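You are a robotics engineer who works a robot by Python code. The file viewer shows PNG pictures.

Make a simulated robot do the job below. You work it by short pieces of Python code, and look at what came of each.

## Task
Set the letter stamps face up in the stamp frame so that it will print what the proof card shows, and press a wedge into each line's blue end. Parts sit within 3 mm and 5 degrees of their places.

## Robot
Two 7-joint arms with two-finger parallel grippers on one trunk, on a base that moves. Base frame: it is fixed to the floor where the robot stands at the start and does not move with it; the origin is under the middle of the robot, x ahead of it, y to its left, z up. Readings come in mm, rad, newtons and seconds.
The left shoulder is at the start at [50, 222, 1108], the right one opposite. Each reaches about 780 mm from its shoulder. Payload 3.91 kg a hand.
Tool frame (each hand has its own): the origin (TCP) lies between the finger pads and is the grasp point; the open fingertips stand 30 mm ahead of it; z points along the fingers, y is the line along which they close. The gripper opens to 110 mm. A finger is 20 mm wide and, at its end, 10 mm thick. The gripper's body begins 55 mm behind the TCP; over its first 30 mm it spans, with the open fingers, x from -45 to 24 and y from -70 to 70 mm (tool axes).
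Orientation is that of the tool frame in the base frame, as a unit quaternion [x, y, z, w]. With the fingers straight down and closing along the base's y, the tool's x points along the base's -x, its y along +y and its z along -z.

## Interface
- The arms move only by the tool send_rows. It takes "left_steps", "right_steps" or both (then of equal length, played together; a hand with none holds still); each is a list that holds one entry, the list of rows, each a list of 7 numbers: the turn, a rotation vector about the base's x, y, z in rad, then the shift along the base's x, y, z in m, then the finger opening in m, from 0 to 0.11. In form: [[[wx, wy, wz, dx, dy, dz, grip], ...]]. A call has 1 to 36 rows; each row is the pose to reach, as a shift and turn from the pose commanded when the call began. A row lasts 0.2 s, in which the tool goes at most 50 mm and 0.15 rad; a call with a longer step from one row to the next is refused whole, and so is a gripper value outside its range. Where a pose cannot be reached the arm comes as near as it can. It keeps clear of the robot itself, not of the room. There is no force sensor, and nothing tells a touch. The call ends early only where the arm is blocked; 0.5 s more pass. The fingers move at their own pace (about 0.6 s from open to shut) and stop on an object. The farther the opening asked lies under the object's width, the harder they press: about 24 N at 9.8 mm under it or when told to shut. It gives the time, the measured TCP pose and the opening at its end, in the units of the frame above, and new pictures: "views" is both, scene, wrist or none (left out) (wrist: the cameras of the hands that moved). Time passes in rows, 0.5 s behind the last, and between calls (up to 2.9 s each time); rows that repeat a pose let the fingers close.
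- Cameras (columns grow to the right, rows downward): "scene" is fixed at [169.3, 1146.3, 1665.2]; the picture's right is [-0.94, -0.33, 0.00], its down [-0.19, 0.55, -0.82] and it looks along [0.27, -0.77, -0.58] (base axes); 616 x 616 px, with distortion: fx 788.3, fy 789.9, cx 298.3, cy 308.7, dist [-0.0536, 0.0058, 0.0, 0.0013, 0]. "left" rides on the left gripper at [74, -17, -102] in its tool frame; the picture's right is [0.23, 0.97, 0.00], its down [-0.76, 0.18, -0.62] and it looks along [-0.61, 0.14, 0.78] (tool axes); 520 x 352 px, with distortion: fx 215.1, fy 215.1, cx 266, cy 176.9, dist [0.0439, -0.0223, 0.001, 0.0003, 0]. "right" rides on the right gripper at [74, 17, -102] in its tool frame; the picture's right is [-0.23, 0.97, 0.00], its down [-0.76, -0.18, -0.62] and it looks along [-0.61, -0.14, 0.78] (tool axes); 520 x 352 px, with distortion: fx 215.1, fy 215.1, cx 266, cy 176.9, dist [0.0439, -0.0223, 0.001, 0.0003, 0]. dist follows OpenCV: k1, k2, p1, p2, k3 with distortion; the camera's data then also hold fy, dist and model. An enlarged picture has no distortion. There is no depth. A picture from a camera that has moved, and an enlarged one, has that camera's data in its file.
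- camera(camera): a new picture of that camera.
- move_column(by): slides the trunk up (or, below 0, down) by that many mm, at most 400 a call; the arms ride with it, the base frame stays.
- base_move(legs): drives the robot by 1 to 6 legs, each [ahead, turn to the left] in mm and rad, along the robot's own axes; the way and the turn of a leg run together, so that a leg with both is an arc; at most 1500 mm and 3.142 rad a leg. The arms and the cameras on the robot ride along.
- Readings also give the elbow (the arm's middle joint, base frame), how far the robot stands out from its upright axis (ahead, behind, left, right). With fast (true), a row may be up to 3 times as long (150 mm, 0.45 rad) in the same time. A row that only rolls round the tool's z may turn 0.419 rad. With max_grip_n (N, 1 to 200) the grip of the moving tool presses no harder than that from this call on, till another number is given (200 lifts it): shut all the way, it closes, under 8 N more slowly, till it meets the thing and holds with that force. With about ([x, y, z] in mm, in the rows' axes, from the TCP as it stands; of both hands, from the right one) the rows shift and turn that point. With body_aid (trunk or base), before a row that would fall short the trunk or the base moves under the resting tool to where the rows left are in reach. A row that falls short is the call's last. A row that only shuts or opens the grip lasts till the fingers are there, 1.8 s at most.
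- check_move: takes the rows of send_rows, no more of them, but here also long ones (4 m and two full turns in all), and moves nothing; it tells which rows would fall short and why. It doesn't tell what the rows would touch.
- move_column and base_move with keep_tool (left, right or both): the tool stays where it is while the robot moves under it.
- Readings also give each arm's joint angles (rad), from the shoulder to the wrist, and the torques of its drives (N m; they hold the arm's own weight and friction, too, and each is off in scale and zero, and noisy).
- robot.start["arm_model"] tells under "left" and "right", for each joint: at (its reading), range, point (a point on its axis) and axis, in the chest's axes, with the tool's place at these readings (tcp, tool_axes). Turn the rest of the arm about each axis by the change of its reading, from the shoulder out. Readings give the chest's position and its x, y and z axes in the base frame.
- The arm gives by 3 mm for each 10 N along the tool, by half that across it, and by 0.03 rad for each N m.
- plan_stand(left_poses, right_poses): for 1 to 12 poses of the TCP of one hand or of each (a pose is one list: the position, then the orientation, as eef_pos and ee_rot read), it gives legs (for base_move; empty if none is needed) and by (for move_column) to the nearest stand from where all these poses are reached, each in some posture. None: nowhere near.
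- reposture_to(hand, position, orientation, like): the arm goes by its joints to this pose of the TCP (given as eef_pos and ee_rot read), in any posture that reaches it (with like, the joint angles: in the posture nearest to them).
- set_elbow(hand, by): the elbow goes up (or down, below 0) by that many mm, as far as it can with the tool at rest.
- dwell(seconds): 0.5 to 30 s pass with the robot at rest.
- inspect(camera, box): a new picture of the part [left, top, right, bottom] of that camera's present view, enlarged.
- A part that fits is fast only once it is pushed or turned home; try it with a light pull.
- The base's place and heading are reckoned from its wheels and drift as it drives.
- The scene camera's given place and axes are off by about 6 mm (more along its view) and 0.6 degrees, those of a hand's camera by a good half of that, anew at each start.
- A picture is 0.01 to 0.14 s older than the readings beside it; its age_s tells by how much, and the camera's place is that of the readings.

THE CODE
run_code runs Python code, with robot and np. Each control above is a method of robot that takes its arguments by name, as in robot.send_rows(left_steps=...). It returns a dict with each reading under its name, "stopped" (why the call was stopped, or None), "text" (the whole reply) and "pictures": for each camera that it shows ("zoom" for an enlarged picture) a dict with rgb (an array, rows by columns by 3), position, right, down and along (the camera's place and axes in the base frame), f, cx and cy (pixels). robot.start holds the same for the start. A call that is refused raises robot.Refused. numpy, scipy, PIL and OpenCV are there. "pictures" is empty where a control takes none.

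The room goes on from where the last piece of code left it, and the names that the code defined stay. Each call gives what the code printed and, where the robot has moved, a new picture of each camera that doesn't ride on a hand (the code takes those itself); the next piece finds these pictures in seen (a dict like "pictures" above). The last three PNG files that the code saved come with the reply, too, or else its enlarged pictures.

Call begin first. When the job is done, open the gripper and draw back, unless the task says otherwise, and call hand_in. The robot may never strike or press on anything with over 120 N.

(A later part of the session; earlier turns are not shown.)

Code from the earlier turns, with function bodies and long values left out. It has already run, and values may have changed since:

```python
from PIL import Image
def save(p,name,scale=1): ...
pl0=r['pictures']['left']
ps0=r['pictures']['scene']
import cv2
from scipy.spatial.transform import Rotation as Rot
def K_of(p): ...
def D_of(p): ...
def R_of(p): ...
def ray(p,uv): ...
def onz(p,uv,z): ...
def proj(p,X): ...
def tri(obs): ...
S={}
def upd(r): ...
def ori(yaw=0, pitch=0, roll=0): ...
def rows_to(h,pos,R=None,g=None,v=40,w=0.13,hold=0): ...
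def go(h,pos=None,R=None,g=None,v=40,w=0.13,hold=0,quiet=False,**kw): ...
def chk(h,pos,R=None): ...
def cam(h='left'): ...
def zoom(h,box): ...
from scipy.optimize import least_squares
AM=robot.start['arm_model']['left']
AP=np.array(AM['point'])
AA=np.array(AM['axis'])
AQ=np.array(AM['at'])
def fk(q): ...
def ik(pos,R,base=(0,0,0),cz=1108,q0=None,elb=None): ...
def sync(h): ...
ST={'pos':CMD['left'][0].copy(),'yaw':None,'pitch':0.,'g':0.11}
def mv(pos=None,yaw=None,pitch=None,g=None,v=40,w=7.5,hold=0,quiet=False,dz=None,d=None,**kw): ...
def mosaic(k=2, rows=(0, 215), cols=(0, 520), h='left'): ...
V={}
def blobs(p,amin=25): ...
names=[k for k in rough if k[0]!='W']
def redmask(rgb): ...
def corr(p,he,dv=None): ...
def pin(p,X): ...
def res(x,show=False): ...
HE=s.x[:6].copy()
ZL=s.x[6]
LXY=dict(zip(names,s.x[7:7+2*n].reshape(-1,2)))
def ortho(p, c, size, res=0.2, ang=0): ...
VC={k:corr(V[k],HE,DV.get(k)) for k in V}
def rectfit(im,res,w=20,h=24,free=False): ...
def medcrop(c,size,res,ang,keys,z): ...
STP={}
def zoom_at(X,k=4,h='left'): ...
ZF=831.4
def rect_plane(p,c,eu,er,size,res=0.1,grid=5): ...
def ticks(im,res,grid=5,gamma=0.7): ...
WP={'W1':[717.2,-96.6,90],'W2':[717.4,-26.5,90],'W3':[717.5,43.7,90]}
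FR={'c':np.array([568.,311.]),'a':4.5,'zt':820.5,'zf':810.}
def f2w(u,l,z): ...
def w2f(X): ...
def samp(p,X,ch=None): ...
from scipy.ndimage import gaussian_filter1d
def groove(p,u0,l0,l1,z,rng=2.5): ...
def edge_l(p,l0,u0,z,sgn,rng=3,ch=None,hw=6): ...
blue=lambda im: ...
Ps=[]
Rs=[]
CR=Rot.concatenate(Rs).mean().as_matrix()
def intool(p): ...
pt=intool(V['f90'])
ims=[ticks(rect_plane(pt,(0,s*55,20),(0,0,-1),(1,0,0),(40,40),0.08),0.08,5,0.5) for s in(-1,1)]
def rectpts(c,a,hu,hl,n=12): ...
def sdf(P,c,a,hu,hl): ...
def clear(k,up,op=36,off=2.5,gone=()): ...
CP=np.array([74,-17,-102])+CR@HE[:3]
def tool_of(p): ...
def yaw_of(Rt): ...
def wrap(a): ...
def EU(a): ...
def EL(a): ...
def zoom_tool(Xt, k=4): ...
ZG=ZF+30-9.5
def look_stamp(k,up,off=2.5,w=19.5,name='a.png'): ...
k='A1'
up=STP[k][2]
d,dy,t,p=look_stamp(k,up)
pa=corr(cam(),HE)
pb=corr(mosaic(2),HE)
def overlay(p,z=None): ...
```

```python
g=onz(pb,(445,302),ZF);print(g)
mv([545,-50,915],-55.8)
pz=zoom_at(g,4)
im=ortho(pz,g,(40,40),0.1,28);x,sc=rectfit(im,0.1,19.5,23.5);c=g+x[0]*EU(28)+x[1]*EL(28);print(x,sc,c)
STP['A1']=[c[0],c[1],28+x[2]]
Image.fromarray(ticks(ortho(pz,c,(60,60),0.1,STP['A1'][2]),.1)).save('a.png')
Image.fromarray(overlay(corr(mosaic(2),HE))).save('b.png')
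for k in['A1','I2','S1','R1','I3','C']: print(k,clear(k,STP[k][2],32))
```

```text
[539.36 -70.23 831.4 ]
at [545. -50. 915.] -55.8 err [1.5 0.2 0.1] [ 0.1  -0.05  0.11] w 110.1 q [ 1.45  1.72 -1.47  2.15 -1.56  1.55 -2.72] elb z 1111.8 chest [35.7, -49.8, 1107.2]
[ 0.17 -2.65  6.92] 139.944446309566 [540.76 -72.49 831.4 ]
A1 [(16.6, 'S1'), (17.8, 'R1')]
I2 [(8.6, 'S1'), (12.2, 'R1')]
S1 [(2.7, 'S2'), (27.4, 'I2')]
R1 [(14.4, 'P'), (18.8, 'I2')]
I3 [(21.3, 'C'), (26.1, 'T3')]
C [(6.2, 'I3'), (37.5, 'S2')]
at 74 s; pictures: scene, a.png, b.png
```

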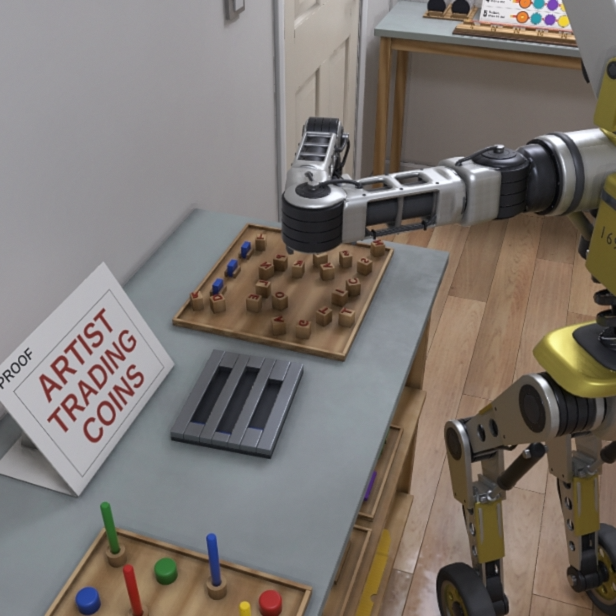

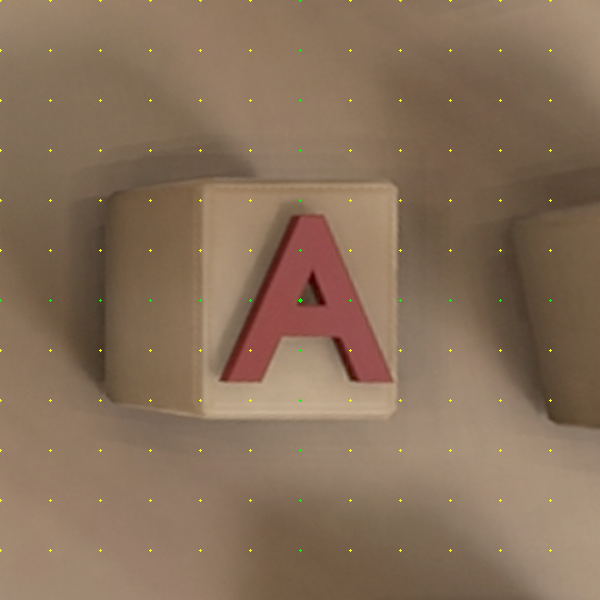

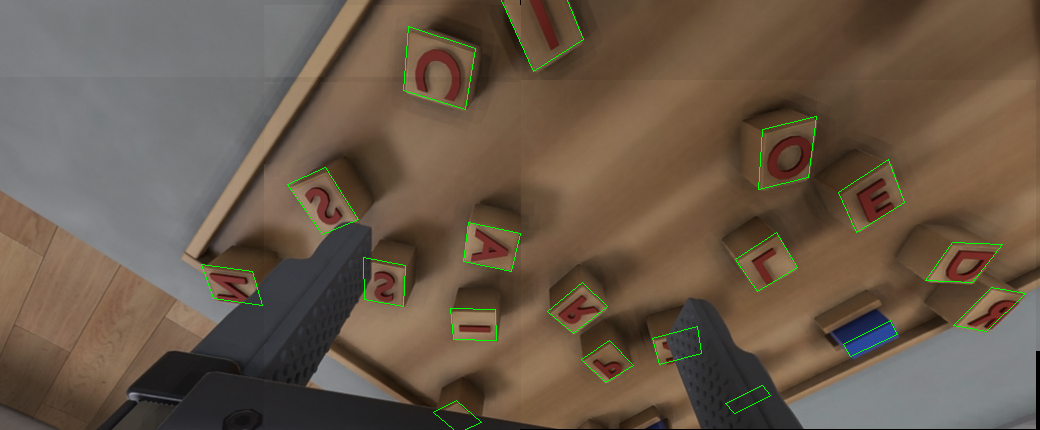

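```python
k='A1';up=STP[k][2]
mv(np.r_[STP[k][:2],900]+2.5*EL(up),up-90,g=0.032)
mv(np.r_[STP[k][:2],ZG+20]+2.5*EL(up))
d,dy,t,p=look_stamp(k,up)
```

```text
at [539.33 -70.44 900.  ] -55.1 err [1.37 2.04 0.2 ] [ 0.1  -0.05  0.31] w 31.4 q [ 1.42  1.65 -1.49  2.15 -1.6   1.5  -2.65] elb z 1109.2 chest [35.9, -49.9, 1107.2]
at [539.33 -70.44 871.9 ] -55.1 err [-0.23  1.84  0.3 ] [-0.05  0.15  0.06] w 31.4 q [ 1.36  1.65 -1.54  2.14 -1.66  1.41 -2.64] elb z 1109.4 chest [35.7, -49.9, 1107.2]
A1 fit [-0.86  1.51  0.51] 57 need d [-1.53 -0.86] (u,l) -1.75 0.17 dyaw 0.36 tcp z 871.4
at 75 s; pictures: scene, a.png
```

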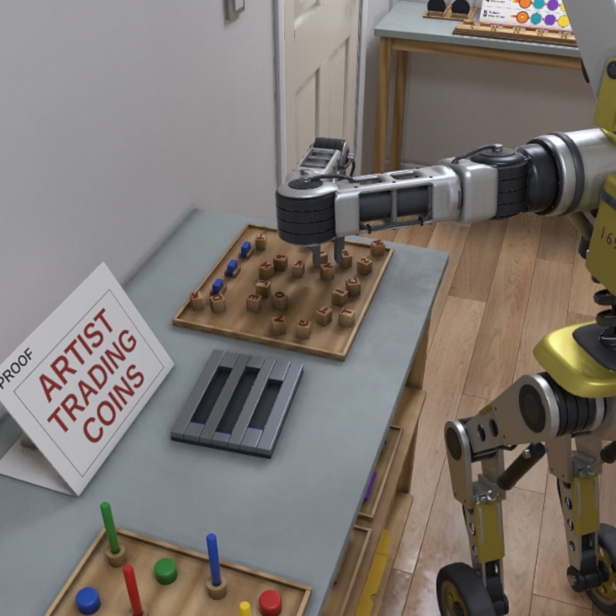

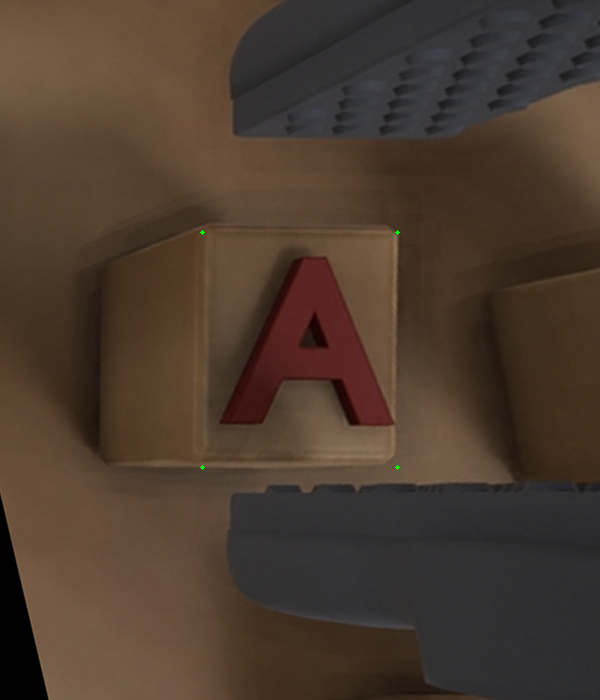

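```python
mv(d=-1.3*EU(up))
mv(dz=-20,v=10)
def show_tool(name,z=20.5,k=4):
    p=zoom_tool([-2.5,0,z+8],k);pt=intool(p)
    a=ticks(rect_plane(pt,(0,0,z),(0,1,0),(-1,0,0),(50,56),0.1),0.1,5,0.8)
    b=ticks(rect_plane(pt,(7.3,0,33),(0,0,-1),(0,1,0),(50,50),0.1),0.1,5,0.8)
    Image.fromarray(np.hstack([a,b])).save(name);return p
p1=show_tool('a.png')
mv(g=0.012,hold=2)
p2=show_tool('b.png')
mv(dz=50,v=20)
p3=show_tool('c.png')
```

```text
at [538.26 -71.18 871.9 ] -55.1 err [0.74 0.88 0.4 ] [-0.1   0.05  0.31] w 31.4 q [ 1.36  1.64 -1.54  2.15 -1.65  1.42 -2.63] elb z 1109.1 chest [35.8, -49.9, 1107.2]
at [538.26 -71.18 851.9 ] -55.1 err [1.24 0.58 0.5 ] [-0.1   0.05  0.21] w 31.4 q [ 1.32  1.62 -1.57  2.13 -1.69  1.35 -2.63] elb z 1106.4 chest [35.8, -49.9, 1107.2]
at [538.26 -71.18 851.9 ] -55.1 err [1.24 0.68 0.4 ] [-0.1   0.05  0.21] w 22.9 q [ 1.32  1.62 -1.57  2.13 -1.69  1.35 -2.63] elb z 1106.0 chest [35.8, -49.9, 1107.2]
at [538.26 -71.18 901.9 ] -55.1 err [ 1.04  1.08 -0.1 ] [-0.1   0.05  0.21] w 22.9 q [ 1.39  1.65 -1.45  2.15 -1.59  1.5  -2.64] elb z 1111.8 chest [35.9, -49.9, 1107.2]
at 79 s; pictures: scene, a.png, b.png, c.png
```

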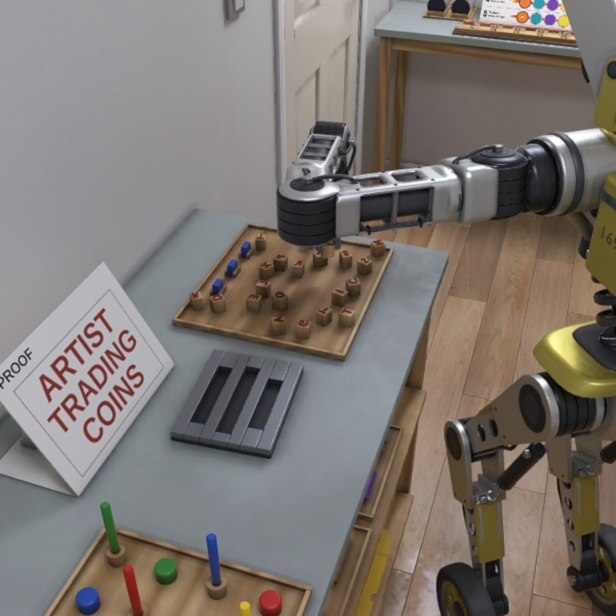

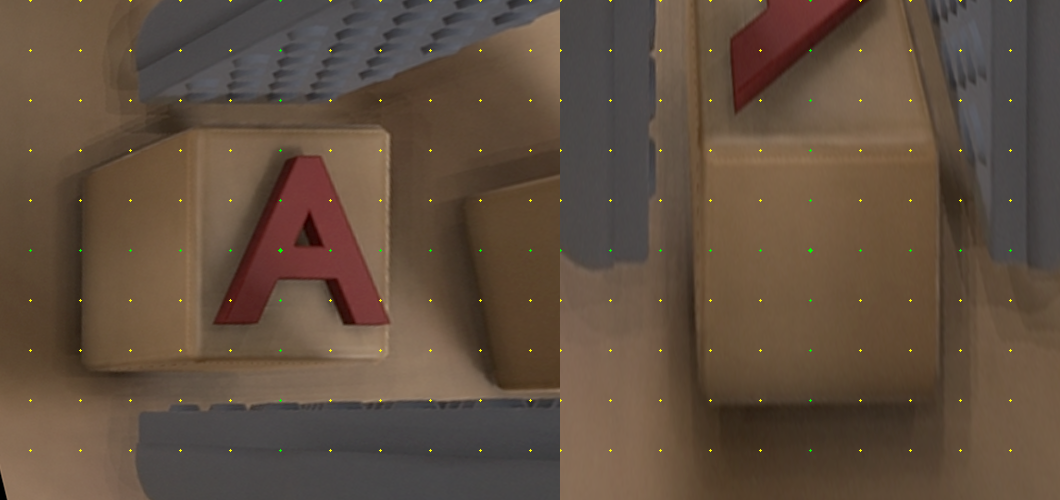

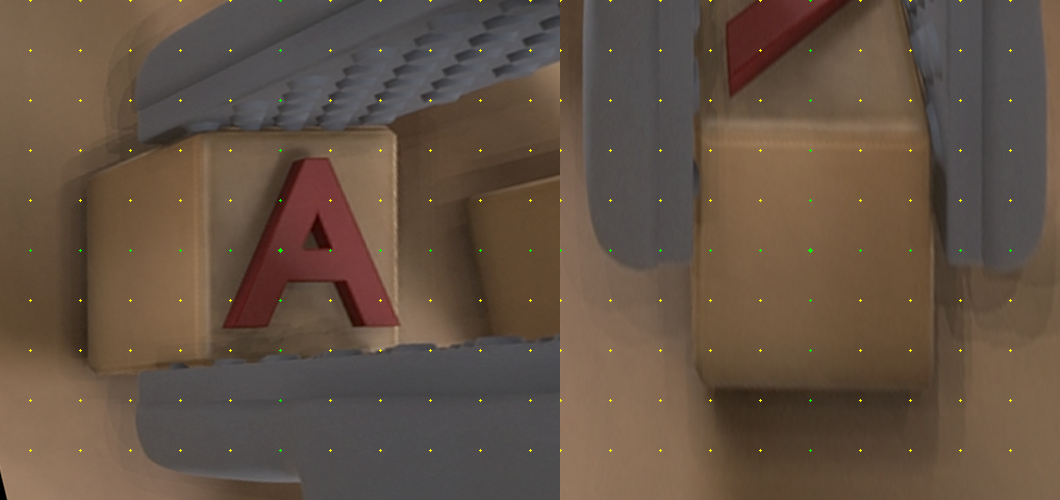

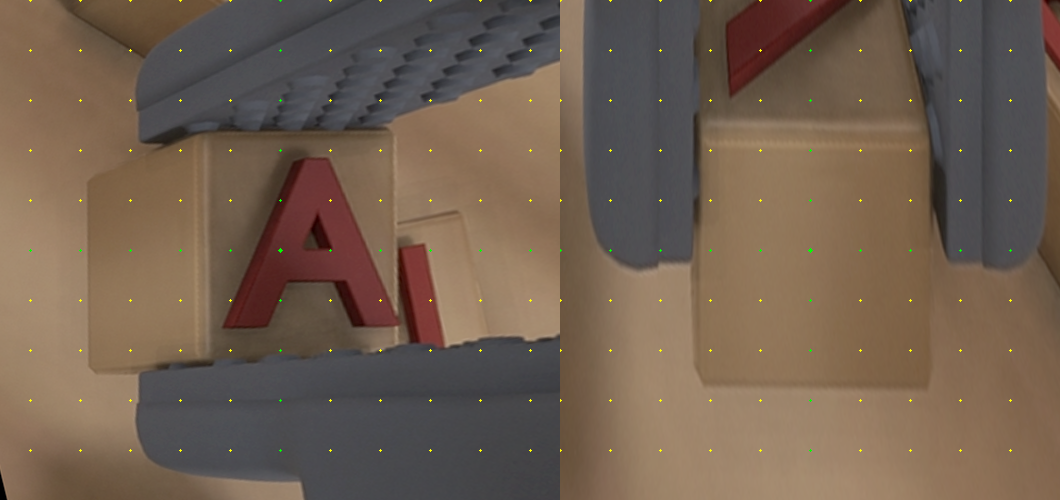

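```python
YP=FR['a']+270
LU={1:44.0,2:0.,3:-44.0};LH={1:66.5,2:76.5,3:56.5}
mv(np.r_[f2w(LU[1],-52.5,0)[:2],905],YP)
mv(f2w(LU[1],-52.5,875),v=15)
def frame_view(name='a.png',k=3):
    p=zoom_tool([5,0,45],k);t,Rt=tool_of(p);u,l=w2f(t)
    im=ticks(ortho(p,f2w(round(u/44)*44,round(l/10)*10,FR['zt']),(120,120),0.125,FR['a']),0.125,10,0.7)
    Image.fromarray(im).save(name);print('tcp in frame',u,l,t[2],'yaw',wrap(yaw_of(Rt)-YP));return p
p=frame_view();save(p,'b.png',2)
```

```text
at [614.44 263.26 905.  ] 274.4 err [0.96 0.84 0.3 ] [-0.   -0.   -0.15] w 22.9 q [ 1.41  2.29 -1.59  1.62 -1.47  1.42  1.92] elb z 1139.6 chest [35.9, -50.1, 1108.2]
at [614.44 263.26 875.  ] 274.4 err [ 0.36  0.94 -0.1 ] [-0.   -0.   -0.15] w 22.9 q [ 1.42  2.28 -1.68  1.61 -1.48  1.35  1.92] elb z 1128.2 chest [35.9, -50.9, 1102.2]
tcp in frame 43.648446800835046 -51.40820021749837 874.4930395506565 yaw -0.060190591418347594
at 89 s; pictures: scene, a.png, b.png
```

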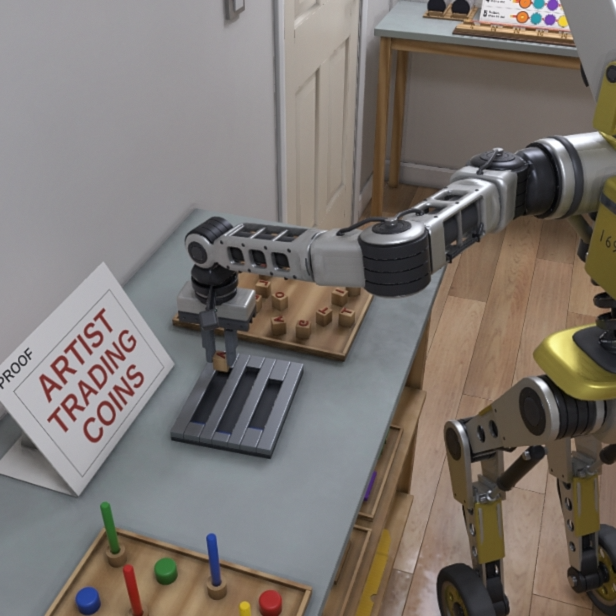

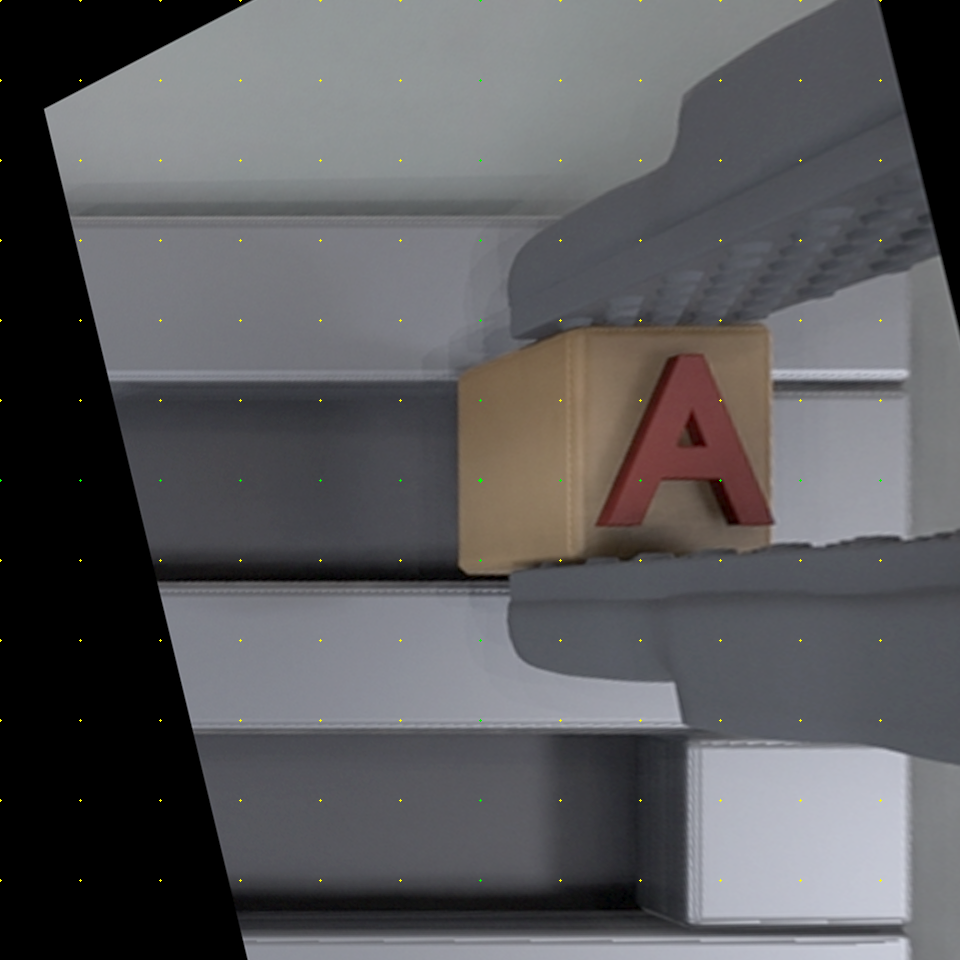

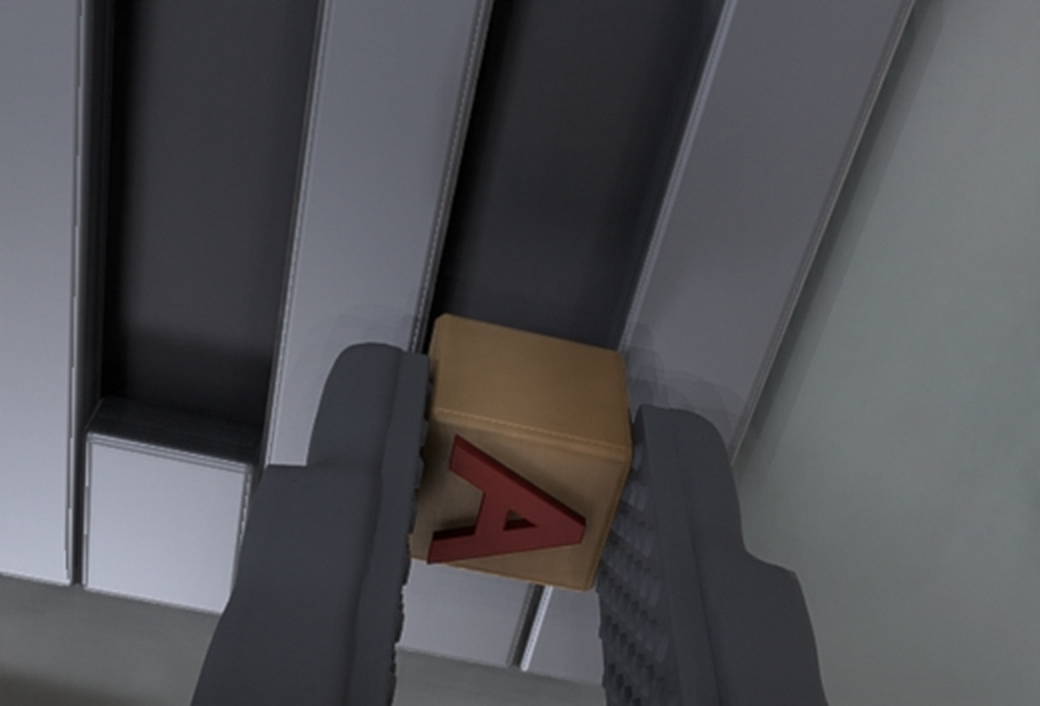

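```python
def slot_u(p,line,l0,l1):
    out=[]
    for s in(1,-1):
        U=np.arange(10.2,14.4,.04)
        pr=np.nanmean(samp(p,f2w(LU[line]+s*U[:,None],np.linspace(l0,l1,40)[None],FR['zt']-.6)),1)
        g=gaussian_filter1d(pr,4,order=1);th=0.45*g.max()
        i=next(i for i in range(1,len(g)-1) if g[i]>th and g[i]>=g[i-1] and g[i]>=g[i+1])
        out.append(LU[line]+s*U[i])
    return (out[0]+out[1])/2,out[0]-out[1]
woody=lambda im:(im[...,0]-im[...,2])
def held(p,ch=woody,hw=9.9):
    # silhouettes of the held part, in the tool frame: bottom front edge, right edge near the bottom
    pt=intool(p)
    def edge(X,T):
        pr=np.nanmean(samp(pt,X,ch),1);g=-gaussian_filter1d(pr,4,order=1);return T[np.nanargmax(g)]
    Z=np.arange(40,54,.05);Y=np.linspace(-7,7,20)
    zb=edge(np.stack(np.broadcast_arrays(7.4,Y[None],Z[:,None]),-1),Z)
    Yr=np.arange(9,15,.04);Zs=np.linspace(zb-7,zb-2,20)
    yr=edge(np.stack(np.broadcast_arrays(7.4,Yr[:,None],Zs[None]),-1),Yr)
    yl=edge(np.stack(np.broadcast_arrays(7.4,-Yr[:,None],Zs[None]),-1),Yr)
    return zb,yr,-yl
def measure(line,name=None):
    p=zoom_tool([8,0,48],4);t,Rt=tool_of(p);u,l=w2f(t)
    l1=min(l+34,LH[line]-1);l0=min(l+14,l1-4)
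    uc,wd=slot_u(p,line,l0,l1);zb,yr,yl=held(p)
    b=t+Rt@np.array([-2.5,YH,46.5]);ub,lb=w2f(b)
    print(f'slot u {uc-LU[line]:.2f} w {wd:.2f} | held zb {zb:.1f} y {yr:.2f} {yl:.2f} | tcp l {l:.2f} z {t[2]:.1f} yaw {wrap(yaw_of(Rt)-YP):.2f} | need du {uc-ub:.2f}')
    if name: Image.fromarray(ticks(ortho(p,f2w(LU[line],round(l/5)*5,FR['zt']),(70,90),0.125,FR['a']),0.125,5,0.7)).save(name)
    return dict(du=uc-ub,l=l,z=t[2],zb=zb,wd=wd,yr=yr,p=p)
YH=0.25
m=measure(1)
mv(dz=-5,v=5)
m=measure(1,'a.png')
save(zoom_at(f2w(44,-55,825),6,'scene'),'b.png')
```

```text
slot u -0.06 w 25.24 | held zb 46.5 y 12.24 -11.84 | tcp l -51.41 z 874.5 yaw -0.06 | need du 0.00
at [614.44 263.26 870.  ] 274.4 err [0.66 1.34 0.2 ] [-0.   -0.   -0.15] w 22.9 q [ 1.42  2.28 -1.69  1.61 -1.48  1.33  1.92] elb z 1125.8 chest [35.8, -50.9, 1102.1]
slot u -0.64 w 25.44 | held zb 46.5 y 12.20 -11.80 | tcp l -51.88 z 871.7 yaw -0.14 | need du 0.32
at 90 s; pictures: scene, a.png, b.png
```

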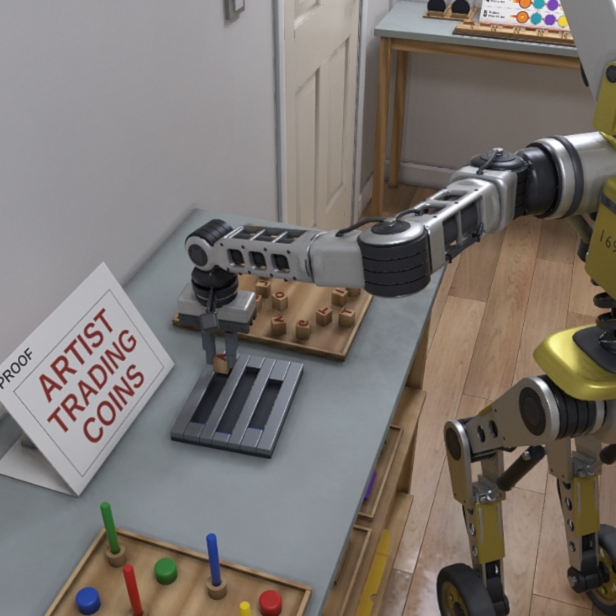

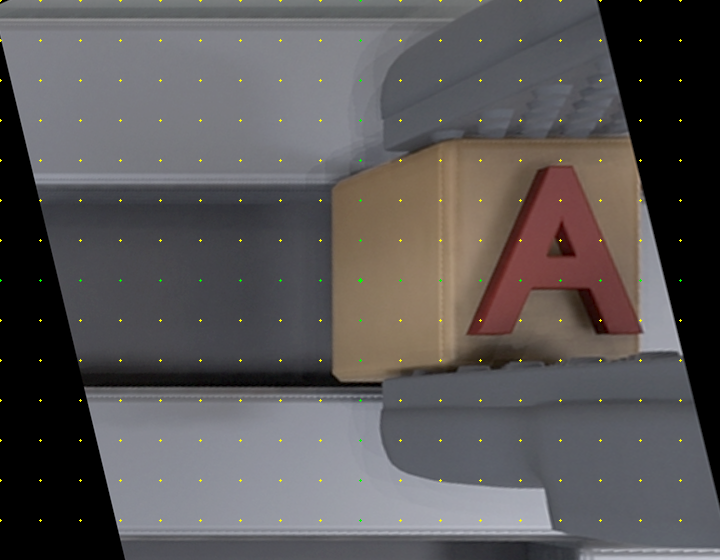

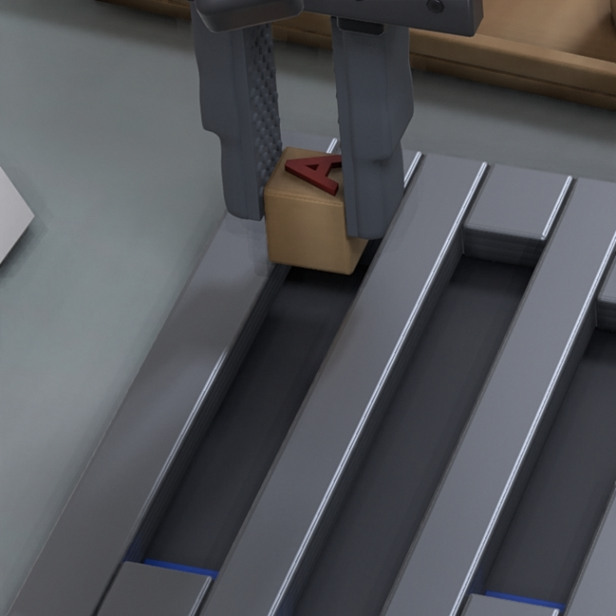

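```python
FU=EU(FR['a']);FL=EL(FR['a'])
mv(d=0.3*FU+[0,0,-7],v=3);print(S['left_joint torques']);m=measure(1)
mv(dz=-6.5,v=3);print(S['left_joint torques']);m=measure(1,'a.png')
save(zoom_at(f2w(44,-55,825),6,'scene'),'b.png')
```

```text
at [614.74 263.28 863.  ] 274.4 err [-0.34  1.22 -1.  ] [-0.   -0.   -0.15] w 22.9 q [ 1.43  2.27 -1.72  1.61 -1.48  1.31  1.92] elb z 1124.4 chest [35.8, -50.8, 1102.1]
[-3.17, 1.75, 7.63, -0.33, -0.26, 0.13, -0.01]
slot u 0.74 w 25.32 | held zb 46.5 y 12.08 -11.68 | tcp l -52.06 z 862.8 yaw -0.17 | need du 0.20
at [614.74 263.28 856.5 ] 274.4 err [-0.64  1.22  0.9 ] [-0.   -0.   -0.15] w 22.9 q [ 1.43  2.27 -1.73  1.6  -1.49  1.3   1.92] elb z 1124.4 chest [35.8, -50.9, 1102.1]
[-3.17, 1.98, 7.51, -0.25, -0.23, 0.09, 0.02]
slot u 0.72 w 25.44 | held zb 46.5 y 12.00 -12.84 | tcp l -53.12 z 858.5 yaw -0.16 | need du 0.31
at 91 s; pictures: scene, a.png, b.png
```

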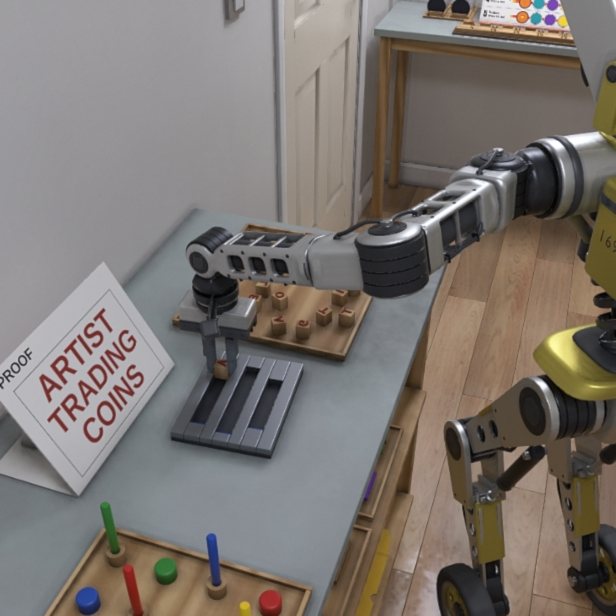

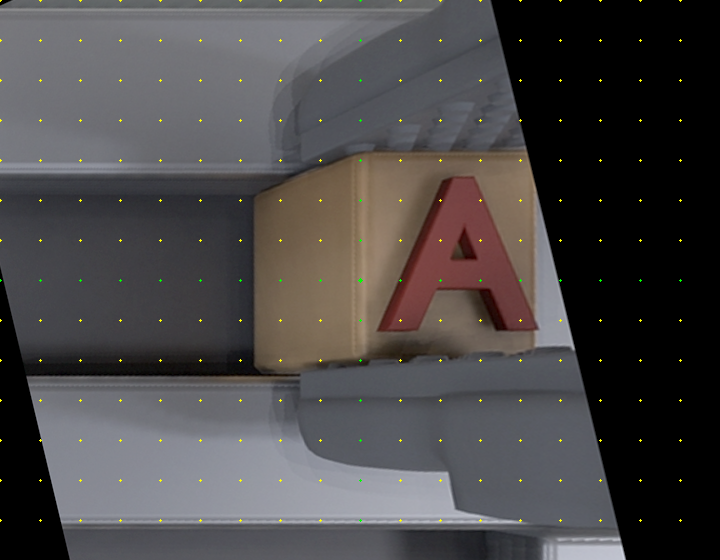

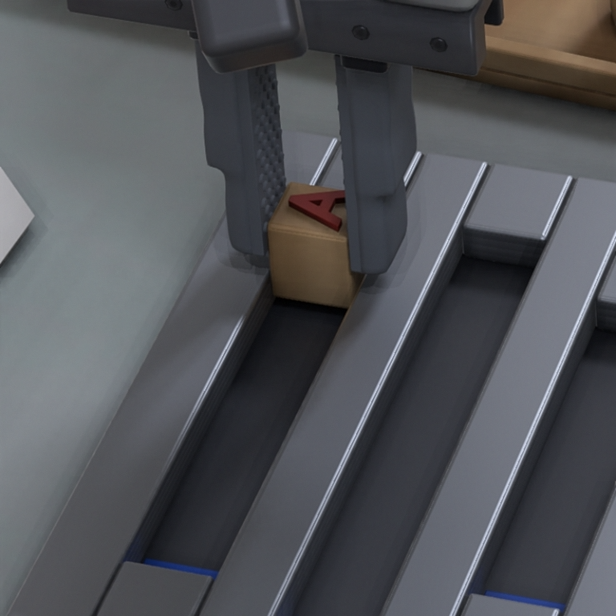

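```python
def jac(q):
    Rc=np.array(S['chest axes']).T
    R=np.eye(3);t=np.zeros(3);P=[];A=[]
    for i in range(7):
        P.append(R@AP[i]+t);A.append(R@AA[i]/np.linalg.norm(AA[i]))
        Ri=Rot.from_rotvec(AA[i]/np.linalg.norm(AA[i])*(q[i]-AQ[i])).as_matrix();t=t+R@(AP[i]-Ri@AP[i]);R=R@Ri
    tip=R@np.array(AM['tcp'])+t+R@np.array(AM['tool_axes'])[2]*40
    return np.array([Rc@np.cross(a,tip-p)/1000 for a,p in zip(A,P)])
def tq(): return np.array(S['left_joint torques'])
def force(t0):
    F=np.linalg.lstsq(jac(S['left_joint angles']),-(tq()-t0),rcond=None)[0]
    return np.array([F@FU,F@FL,F[2]])
SB=[195,345,298,448]
def scz(): return zoom('scene',SB)
def redc(p,near,r=40):
    m=redmask(p['rgb']);v,u=np.nonzero(m);s=(u-near[0])**2+(v-near[1])**2<r*r
    return np.array([u[s].mean(),v[s].mean()])
t0=tq();z=scz();m_=np.argwhere(redmask(z['rgb'])).mean(0)[::-1];print(m_)
for i in range(4):
    mv(d=-1.0*FL,quiet=True);z=scz();print(i+1,force(t0),redc(z,m_),w2f(S['left_eef_pos']),S['left_eef_pos'][2])
save(z,'a.png');m=measure(1,'b.png')
```

```text
[163.83 105.02]
1 [ 0.9   0.6  -1.13] [164.89 102.35] [ 44.3  -53.18] 857.3
2 [-1.11  0.5   0.93] [166.12 102.54] [ 44.79 -54.73] 856.3
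3 [ 0.34  1.53 -1.62] [166.69  99.05] [ 43.87 -53.55] 856.6
4 [ 0.18  3.49 -2.5 ] [166.73  98.73] [ 43.96 -53.76] 856.6
slot u 0.98 w 25.64 | held zb 46.5 y 11.92 -13.00 | tcp l -55.20 z 859.3 yaw -0.11 | need du 0.22
at 93 s; pictures: scene, a.png, b.png
```

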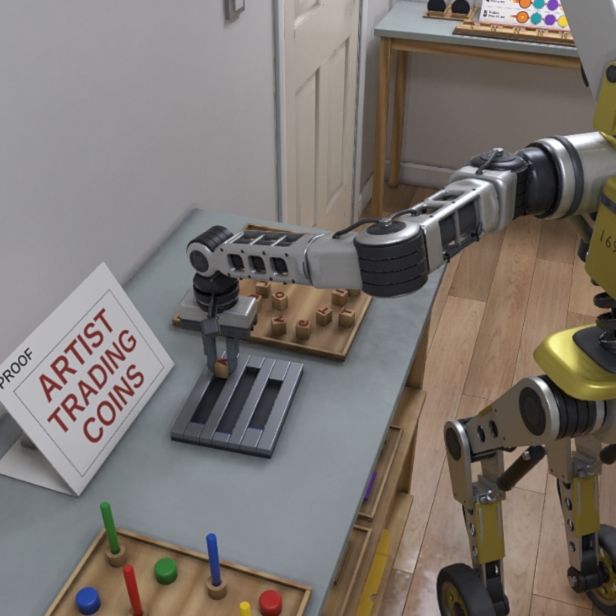

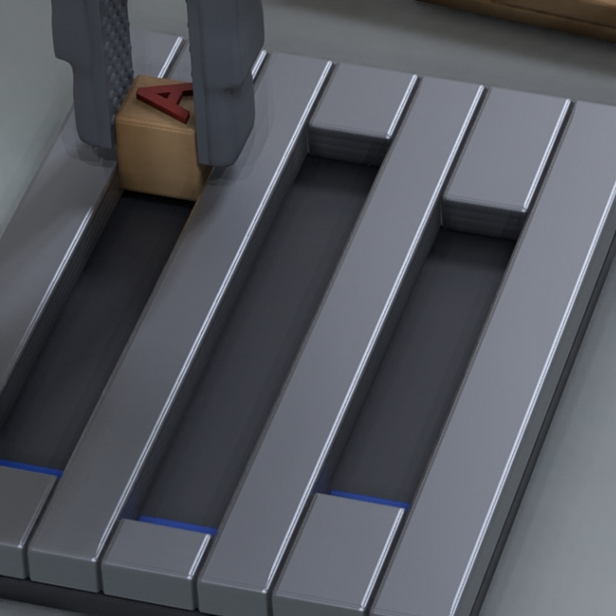

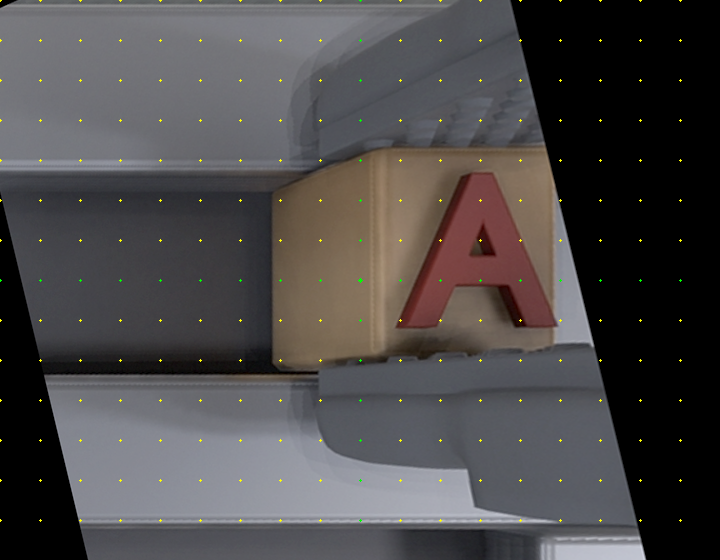

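```python
for i in range(4):
    mv(dz=-1,quiet=True);z=scz();F=force(t0);print(i+1,ST['pos'][2],F,redc(z,m_),w2f(S['left_eef_pos']),S['left_eef_pos'][2])
    if F[2]>2: break
mv(g=0.032,d=1.0*FL,hold=1);print(force(t0));print(redc(scz(),m_))
mv(dz=35,v=15);z=scz();print(redc(z,m_));save(z,'a.png')
p=zoom_at(f2w(44,-56,825),4)
Image.fromarray(ticks(ortho(p,f2w(44,-55,833.6),(60,80),0.1,FR['a']),0.1,5,0.7)).save('b.png')
```

```text
1 855.5 [-1.15  3.68  3.2 ] [166.77  98.63] [ 43.95 -53.86] 856.6
at [614.97 260.29 855.5 ] 274.4 err [-0.17 -0.89  0.9 ] [-0.08 -0.08 -0.32] w 31.8 q [ 1.43  2.26 -1.74  1.61 -1.49  1.29  1.93] elb z 1124.5 chest [35.8, -50.9, 1102.1]
[ 1.62 -0.52 -1.8 ]
[169.61 111.24]
at [614.97 260.29 890.5 ] 274.4 err [1.93 2.51 1.5 ] [-0.08 -0.08 -0.32] w 31.8 q [ 1.38  2.29 -1.6   1.62 -1.45  1.39  1.92] elb z 1132.3 chest [34.8, -50.4, 1097.5]
[169.99 110.94]
at 95 s; pictures: scene, a.png, b.png
```

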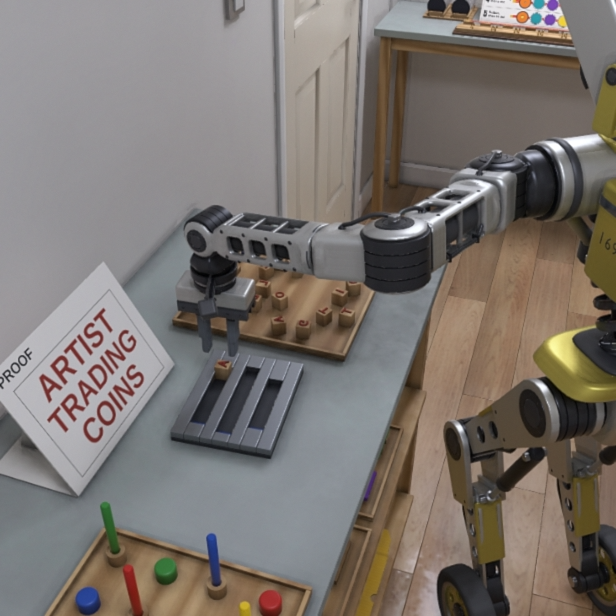

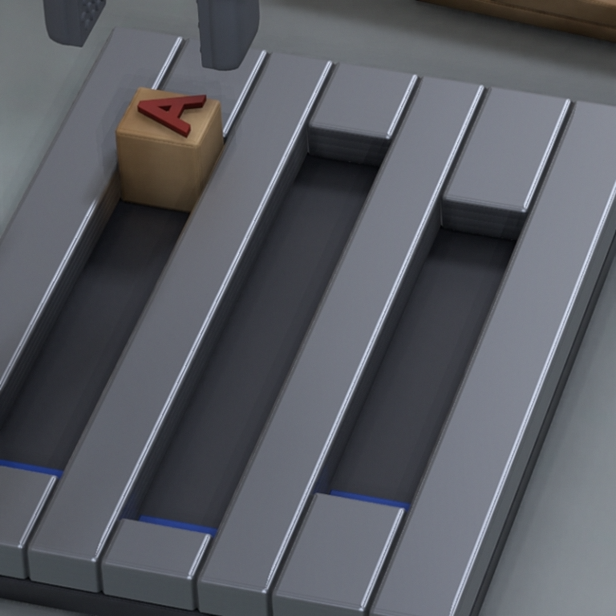

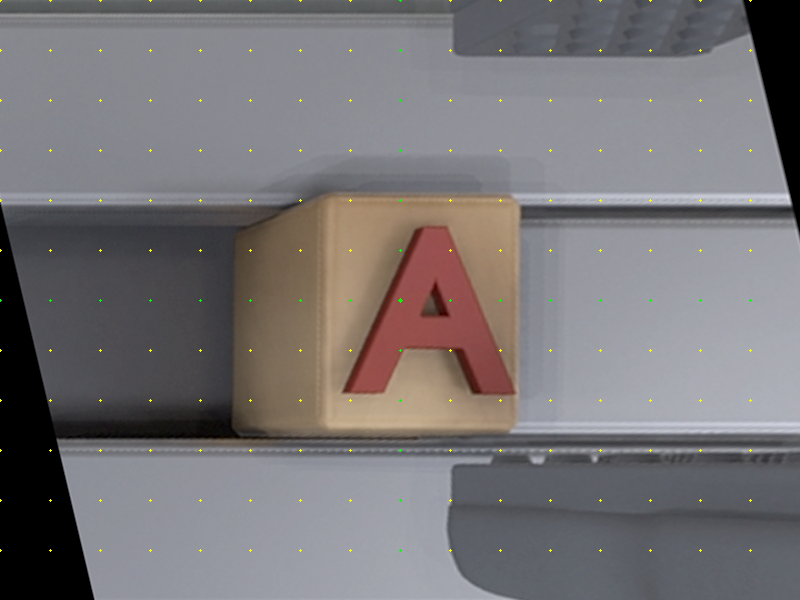

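```python
zt_=zoom('scene',[170,215,330,345]);zt2=zoom('scene',[260,215,400,345])
def corrS(p,h):
    R=R_of(ps0);u,s,vt=np.linalg.svd(R);R=u@vt@Rot.from_rotvec(np.radians(h[3:6])).as_matrix()
    q=dict(p);q.update(position=np.array(ps0['position'])+h[:3],right=R[:,0],down=R[:,1],along=R[:,2]);return q
def blobs2(p):
    m=redmask(p['rgb']).astype(np.uint8);n_,lab,st,c=cv2.connectedComponentsWithStats(m)
    return np.array([c[i] for i in range(1,n_) if st[i,4]>120 and st[i,0]>3 and st[i,0]+st[i,2]<612])
so=[]
for pz in(zt_,zt2):
    for b in blobs2(pz):
        w=onz(pz,b,830)+[-15,44,0]
        dd={k:np.linalg.norm(LXY[k]-w[:2]) for k in names if k!='A1'};k=min(dd,key=dd.get)
        if dd[k]<14: so.append((pz,b,np.r_[LXY[k],ZL],k))
zf_=scz()
# frame corners in this zoom (top edges, by eye)
fc=[((310,126),(12.5,-76.5)),((391,135),(-12.5,-76.5)),((443,200),(-31.5,-56.5)),((529,210),(-56.5,-56.5)),((122,518),(12.5,76.5)),((213,532),(-12.5,76.5)),((316,492),(-31.5,56.5)),((408,507),(-56.5,56.5))]
for uv,ul in fc: so.append((zf_,np.array(uv,float),f2w(ul[0],ul[1],FR['zt']-.3),'f'))
def rs(h): return np.concatenate([(pin(corrS(p,h),X)[0]-b) for p,b,X,k in so]+[h[:3]/30])
s=least_squares(rs,np.zeros(6),loss='soft_l1');HS=s.x;print(HS)
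for (p,b,X,k),e in zip(so,s.fun[:-3].reshape(-1,2)): print(k,e.round(1),end='; ')
q=corrS(zf_,HS)
a=ticks(rect_plane(q,f2w(0,-76.5,815),(0,0,1),-FU,(40,40),0.1),0.1)
b=ticks(rect_plane(q,f2w(44,-46.7,820),(0,0,1),-FU,(40,40),0.1),0.1)
Image.fromarray(np.hstack([a,b])).save('a.png')
```

```text
[ 12.04 -10.96   3.43  -1.39   0.22   0.91]
L [0.6 0.1]; O [0.  0.1]; E [-11.3  -1.6]; T2 [0.3 0.1]; A2 [0.2 1.6]; G [0.2 0.7]; C [ 2. -8.]; I3 [ 0.2 -1.1]; O [0.1 0.1]; T2 [0.2 0.2]; T3 [ 0.1 -0.2]; A2 [-0.   1.8]; G [-0.1  0.8]; f [-5.9 -0.4]; f [0.3 4.5]; f [-5.1 -2.2]; f [-1.8  2.3]; f [ 0.6 -1.7]; f [4.8 1.3]; f [-1.5 -1.9]; f [ 2.  -0.1];
at 95 s; pictures: a.png
```

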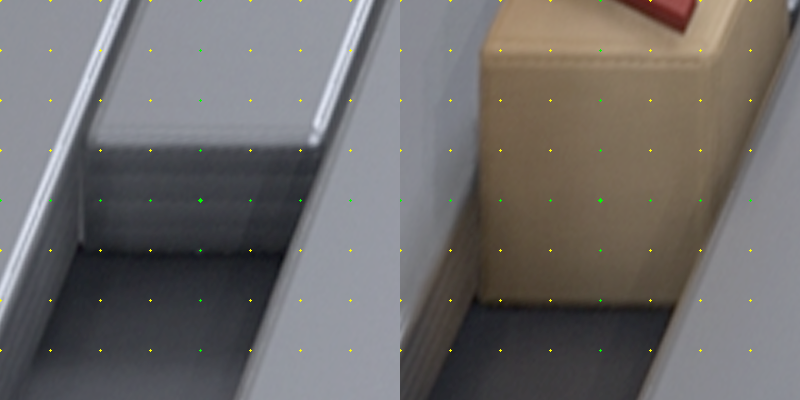

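```python
BIAS=np.array([0.7,0.8,0.6])
def letter_at(p,guess,z,r=14):
    im=ortho(p,(guess[0],guess[1],z),(2*r,2*r),0.1,0);m=redmask(im)
    n_,lab,st,c=cv2.connectedComponentsWithStats(m.astype(np.uint8))
    if n_<2 or st[1:,4].max()<2000: return None,0
    i=1+st[1:,4].argmax();u,v=c[i];H=m.shape[0]
    return np.array([guess[0]-(v-(H-1)/2)*.1,guess[1]-(u-(H-1)/2)*.1]),st[i,4]*.01
def hover(k,yaw,op=32,off=2.5,du=0):
    up=yaw+90;c=np.array((STP|WP)[k][:2]);tg=np.r_[c,0]+off*EL(up)+du*EU(up)-BIAS
    if ST['pos'][2]<900: mv(np.r_[ST['pos'][:2],905],quiet=True)
    mv(tg+[0,0,905],yaw,g=op/1000,quiet=True)
    mv(tg+[0,0,ZG+20],v=20)
def aim(k,off=2.5,du=0,name='a.png'):
    up=ST['yaw']+90
    p=zoom_tool([-off,0,ST['pos'][2]-ZF],4);t,Rt=tool_of(p)
    q,ar=letter_at(p,LXY[k],ZL)
    c=np.r_[STP[k][:2],ZF]
    im=ortho(p,c,(40,40),0.1,up);x,sc=rectfit(im,0.1,19.5,23.5)
    Image.fromarray(ticks(ortho(p,c,(64,56),0.16,up),0.16,5,0.8)).save(name)
    if q is None or np.linalg.norm(q-LXY[k])>4: raise RuntimeError(f'{k} not where expected {q} {LXY[k]}')
    cs=c+np.r_[q-LXY[k],0];d=cs+off*EL(up)+du*EU(up)-t;d[2]=0
    print(k,'letter shift (u,l)',np.array([(cs-c)@EU(up),(cs-c)@EL(up)]),'area',round(ar),'rect',x,'need (u,l)',np.array([d@EU(up),d@EL(up)]),'z',round(t[2],1))
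    return d
def grab(d):
    mv(d=d,quiet=True);mv(dz=-8,v=8,quiet=True);t0=tq()
    mv(dz=-5,v=5,quiet=True);F=force(t0)
    if F[2]>5: mv(dz=15);raise RuntimeError(f'touch {F}')
    mv(dz=-7,v=5,quiet=True);F=force(t0)
    if F[2]>5: mv(dz=20);raise RuntimeError(f'touch {F}')
    mv(g=0.012,hold=2,quiet=True);w=S['left_width']
    mv(dz=18,v=10,quiet=True);mv(dz=35,v=30,quiet=True)
    print('F',F,'width',w,S['left_width'],'held',np.array(held(zoom_tool([8,0,40],4))))
    assert 21.5<S['left_width']<24.5
def to_slot(line,idx,gap=2.5,xc=-2.3,name='b.png'):
    l=-LH[line]+10+20*idx+gap-xc
    mv(f2w(LU[line],l,905)-BIAS,YP,quiet=True)
    mv(f2w(LU[line],l,873)-BIAS,v=15)
    lr=w2f(S['left_eef_pos'])[1];m=measure(line)
    dl=l-(lr+m['l'])/2
    mv(d=m['du']*FU+0.6*dl*FL+[0,0,-3.5],v=4,quiet=True);m=measure(line,name)
    for i in range(3):
        if abs(m['du'])<0.3: break
        mv(d=m['du']*FU,quiet=True);m=measure(line,name)
    return m
def insert(line,maxslide=6):
    t0=tq();z0=ST['pos'][2]
    for zz in(865.5,863,860,857):
        mv(np.r_[ST['pos'][:2],zz],v=3,quiet=True);F=force(t0);print(zz,F,end=' | ')
        if F[2]>5: mv(np.r_[ST['pos'][:2],z0]);raise RuntimeError(f'blocked at {zz} {F}')
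    t0=tq()
    while ST['pos'][2]>850.5:
        mv(dz=-1,quiet=True);F=force(t0);print(ST['pos'][2].round(1),F,end=' | ')
        if F[2]>3.5: break
    mv(dz=F[2]*0.3*0.7,quiet=True);print('\nslide')
    for i in range(maxslide):
        mv(d=-FL,quiet=True);F=force(t0);print(i+1,F,end=' | ')
        if F[1]>4: break
    print('\ntcp',w2f(S['left_eef_pos']),S['left_eef_pos'][2],'cmd',w2f(ST['pos']))
def release(line,name='c.png'):
    mv(g=0.032,hold=2,quiet=True);mv(dz=18,v=8,quiet=True);mv(dz=30,v=30,quiet=True)
    z=scz();save(z,name)
hover('R2',STP['R2'][2]-90);d=aim('R2')
```

```text
at [735.25  92.66 871.3 ] 37.6 err [0.15 0.74 0.2 ] [-0.22 -0.07  0.14] w 31.8 q [ 1.33  1.69 -1.51  1.28 -1.49  1.41 -1.95] elb z 1103.7 chest [35.8, -50.7, 1101.1]
R2 letter shift (u,l) [-0.63  0.51] area 140 rect [-3.9   0.21  0.82] need (u,l) [-0.55 -0.49] z 871.2
at 104 s; pictures: scene, a.png
```

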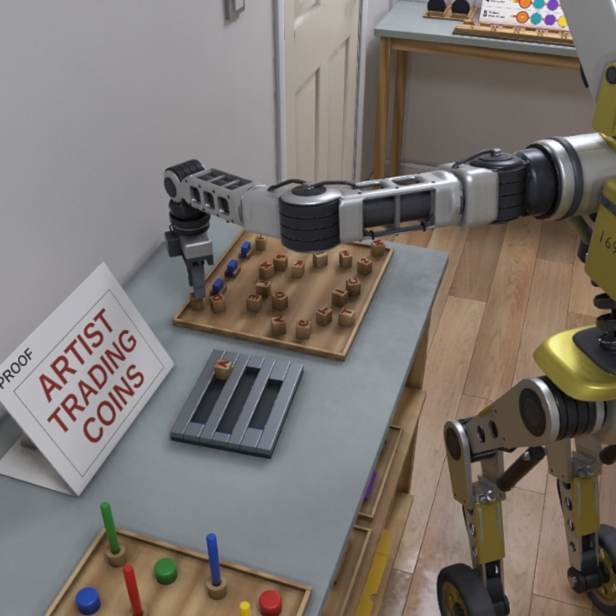

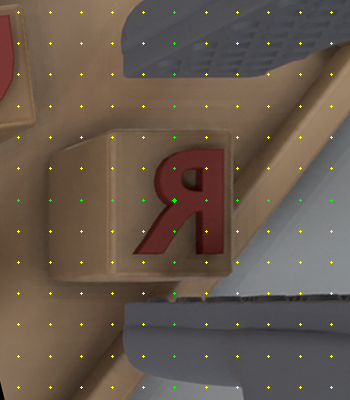

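```python
q=corrS(ps0,HS);b1,b2=onz(q,[(174,366),(79,495)],802);e=(b2-b1)/np.linalg.norm(b2-b1)
r_=ray(q,(103,262))[0];tt=((b1-q['position'])@e)/(r_@e);print(b1,b2,q['position']+tt*r_)
grab(d)
p3=show_tool('a.png')
```

```text
[708.58 254.9  802.  ] [715.48 548.45 802.  ] [812.46 252.46 988.53]
F [-1.15 -0.37  2.48] width 23.0 23.0 held [ 45.1   11.72 -11.16]
at 109 s; pictures: scene, a.png
```

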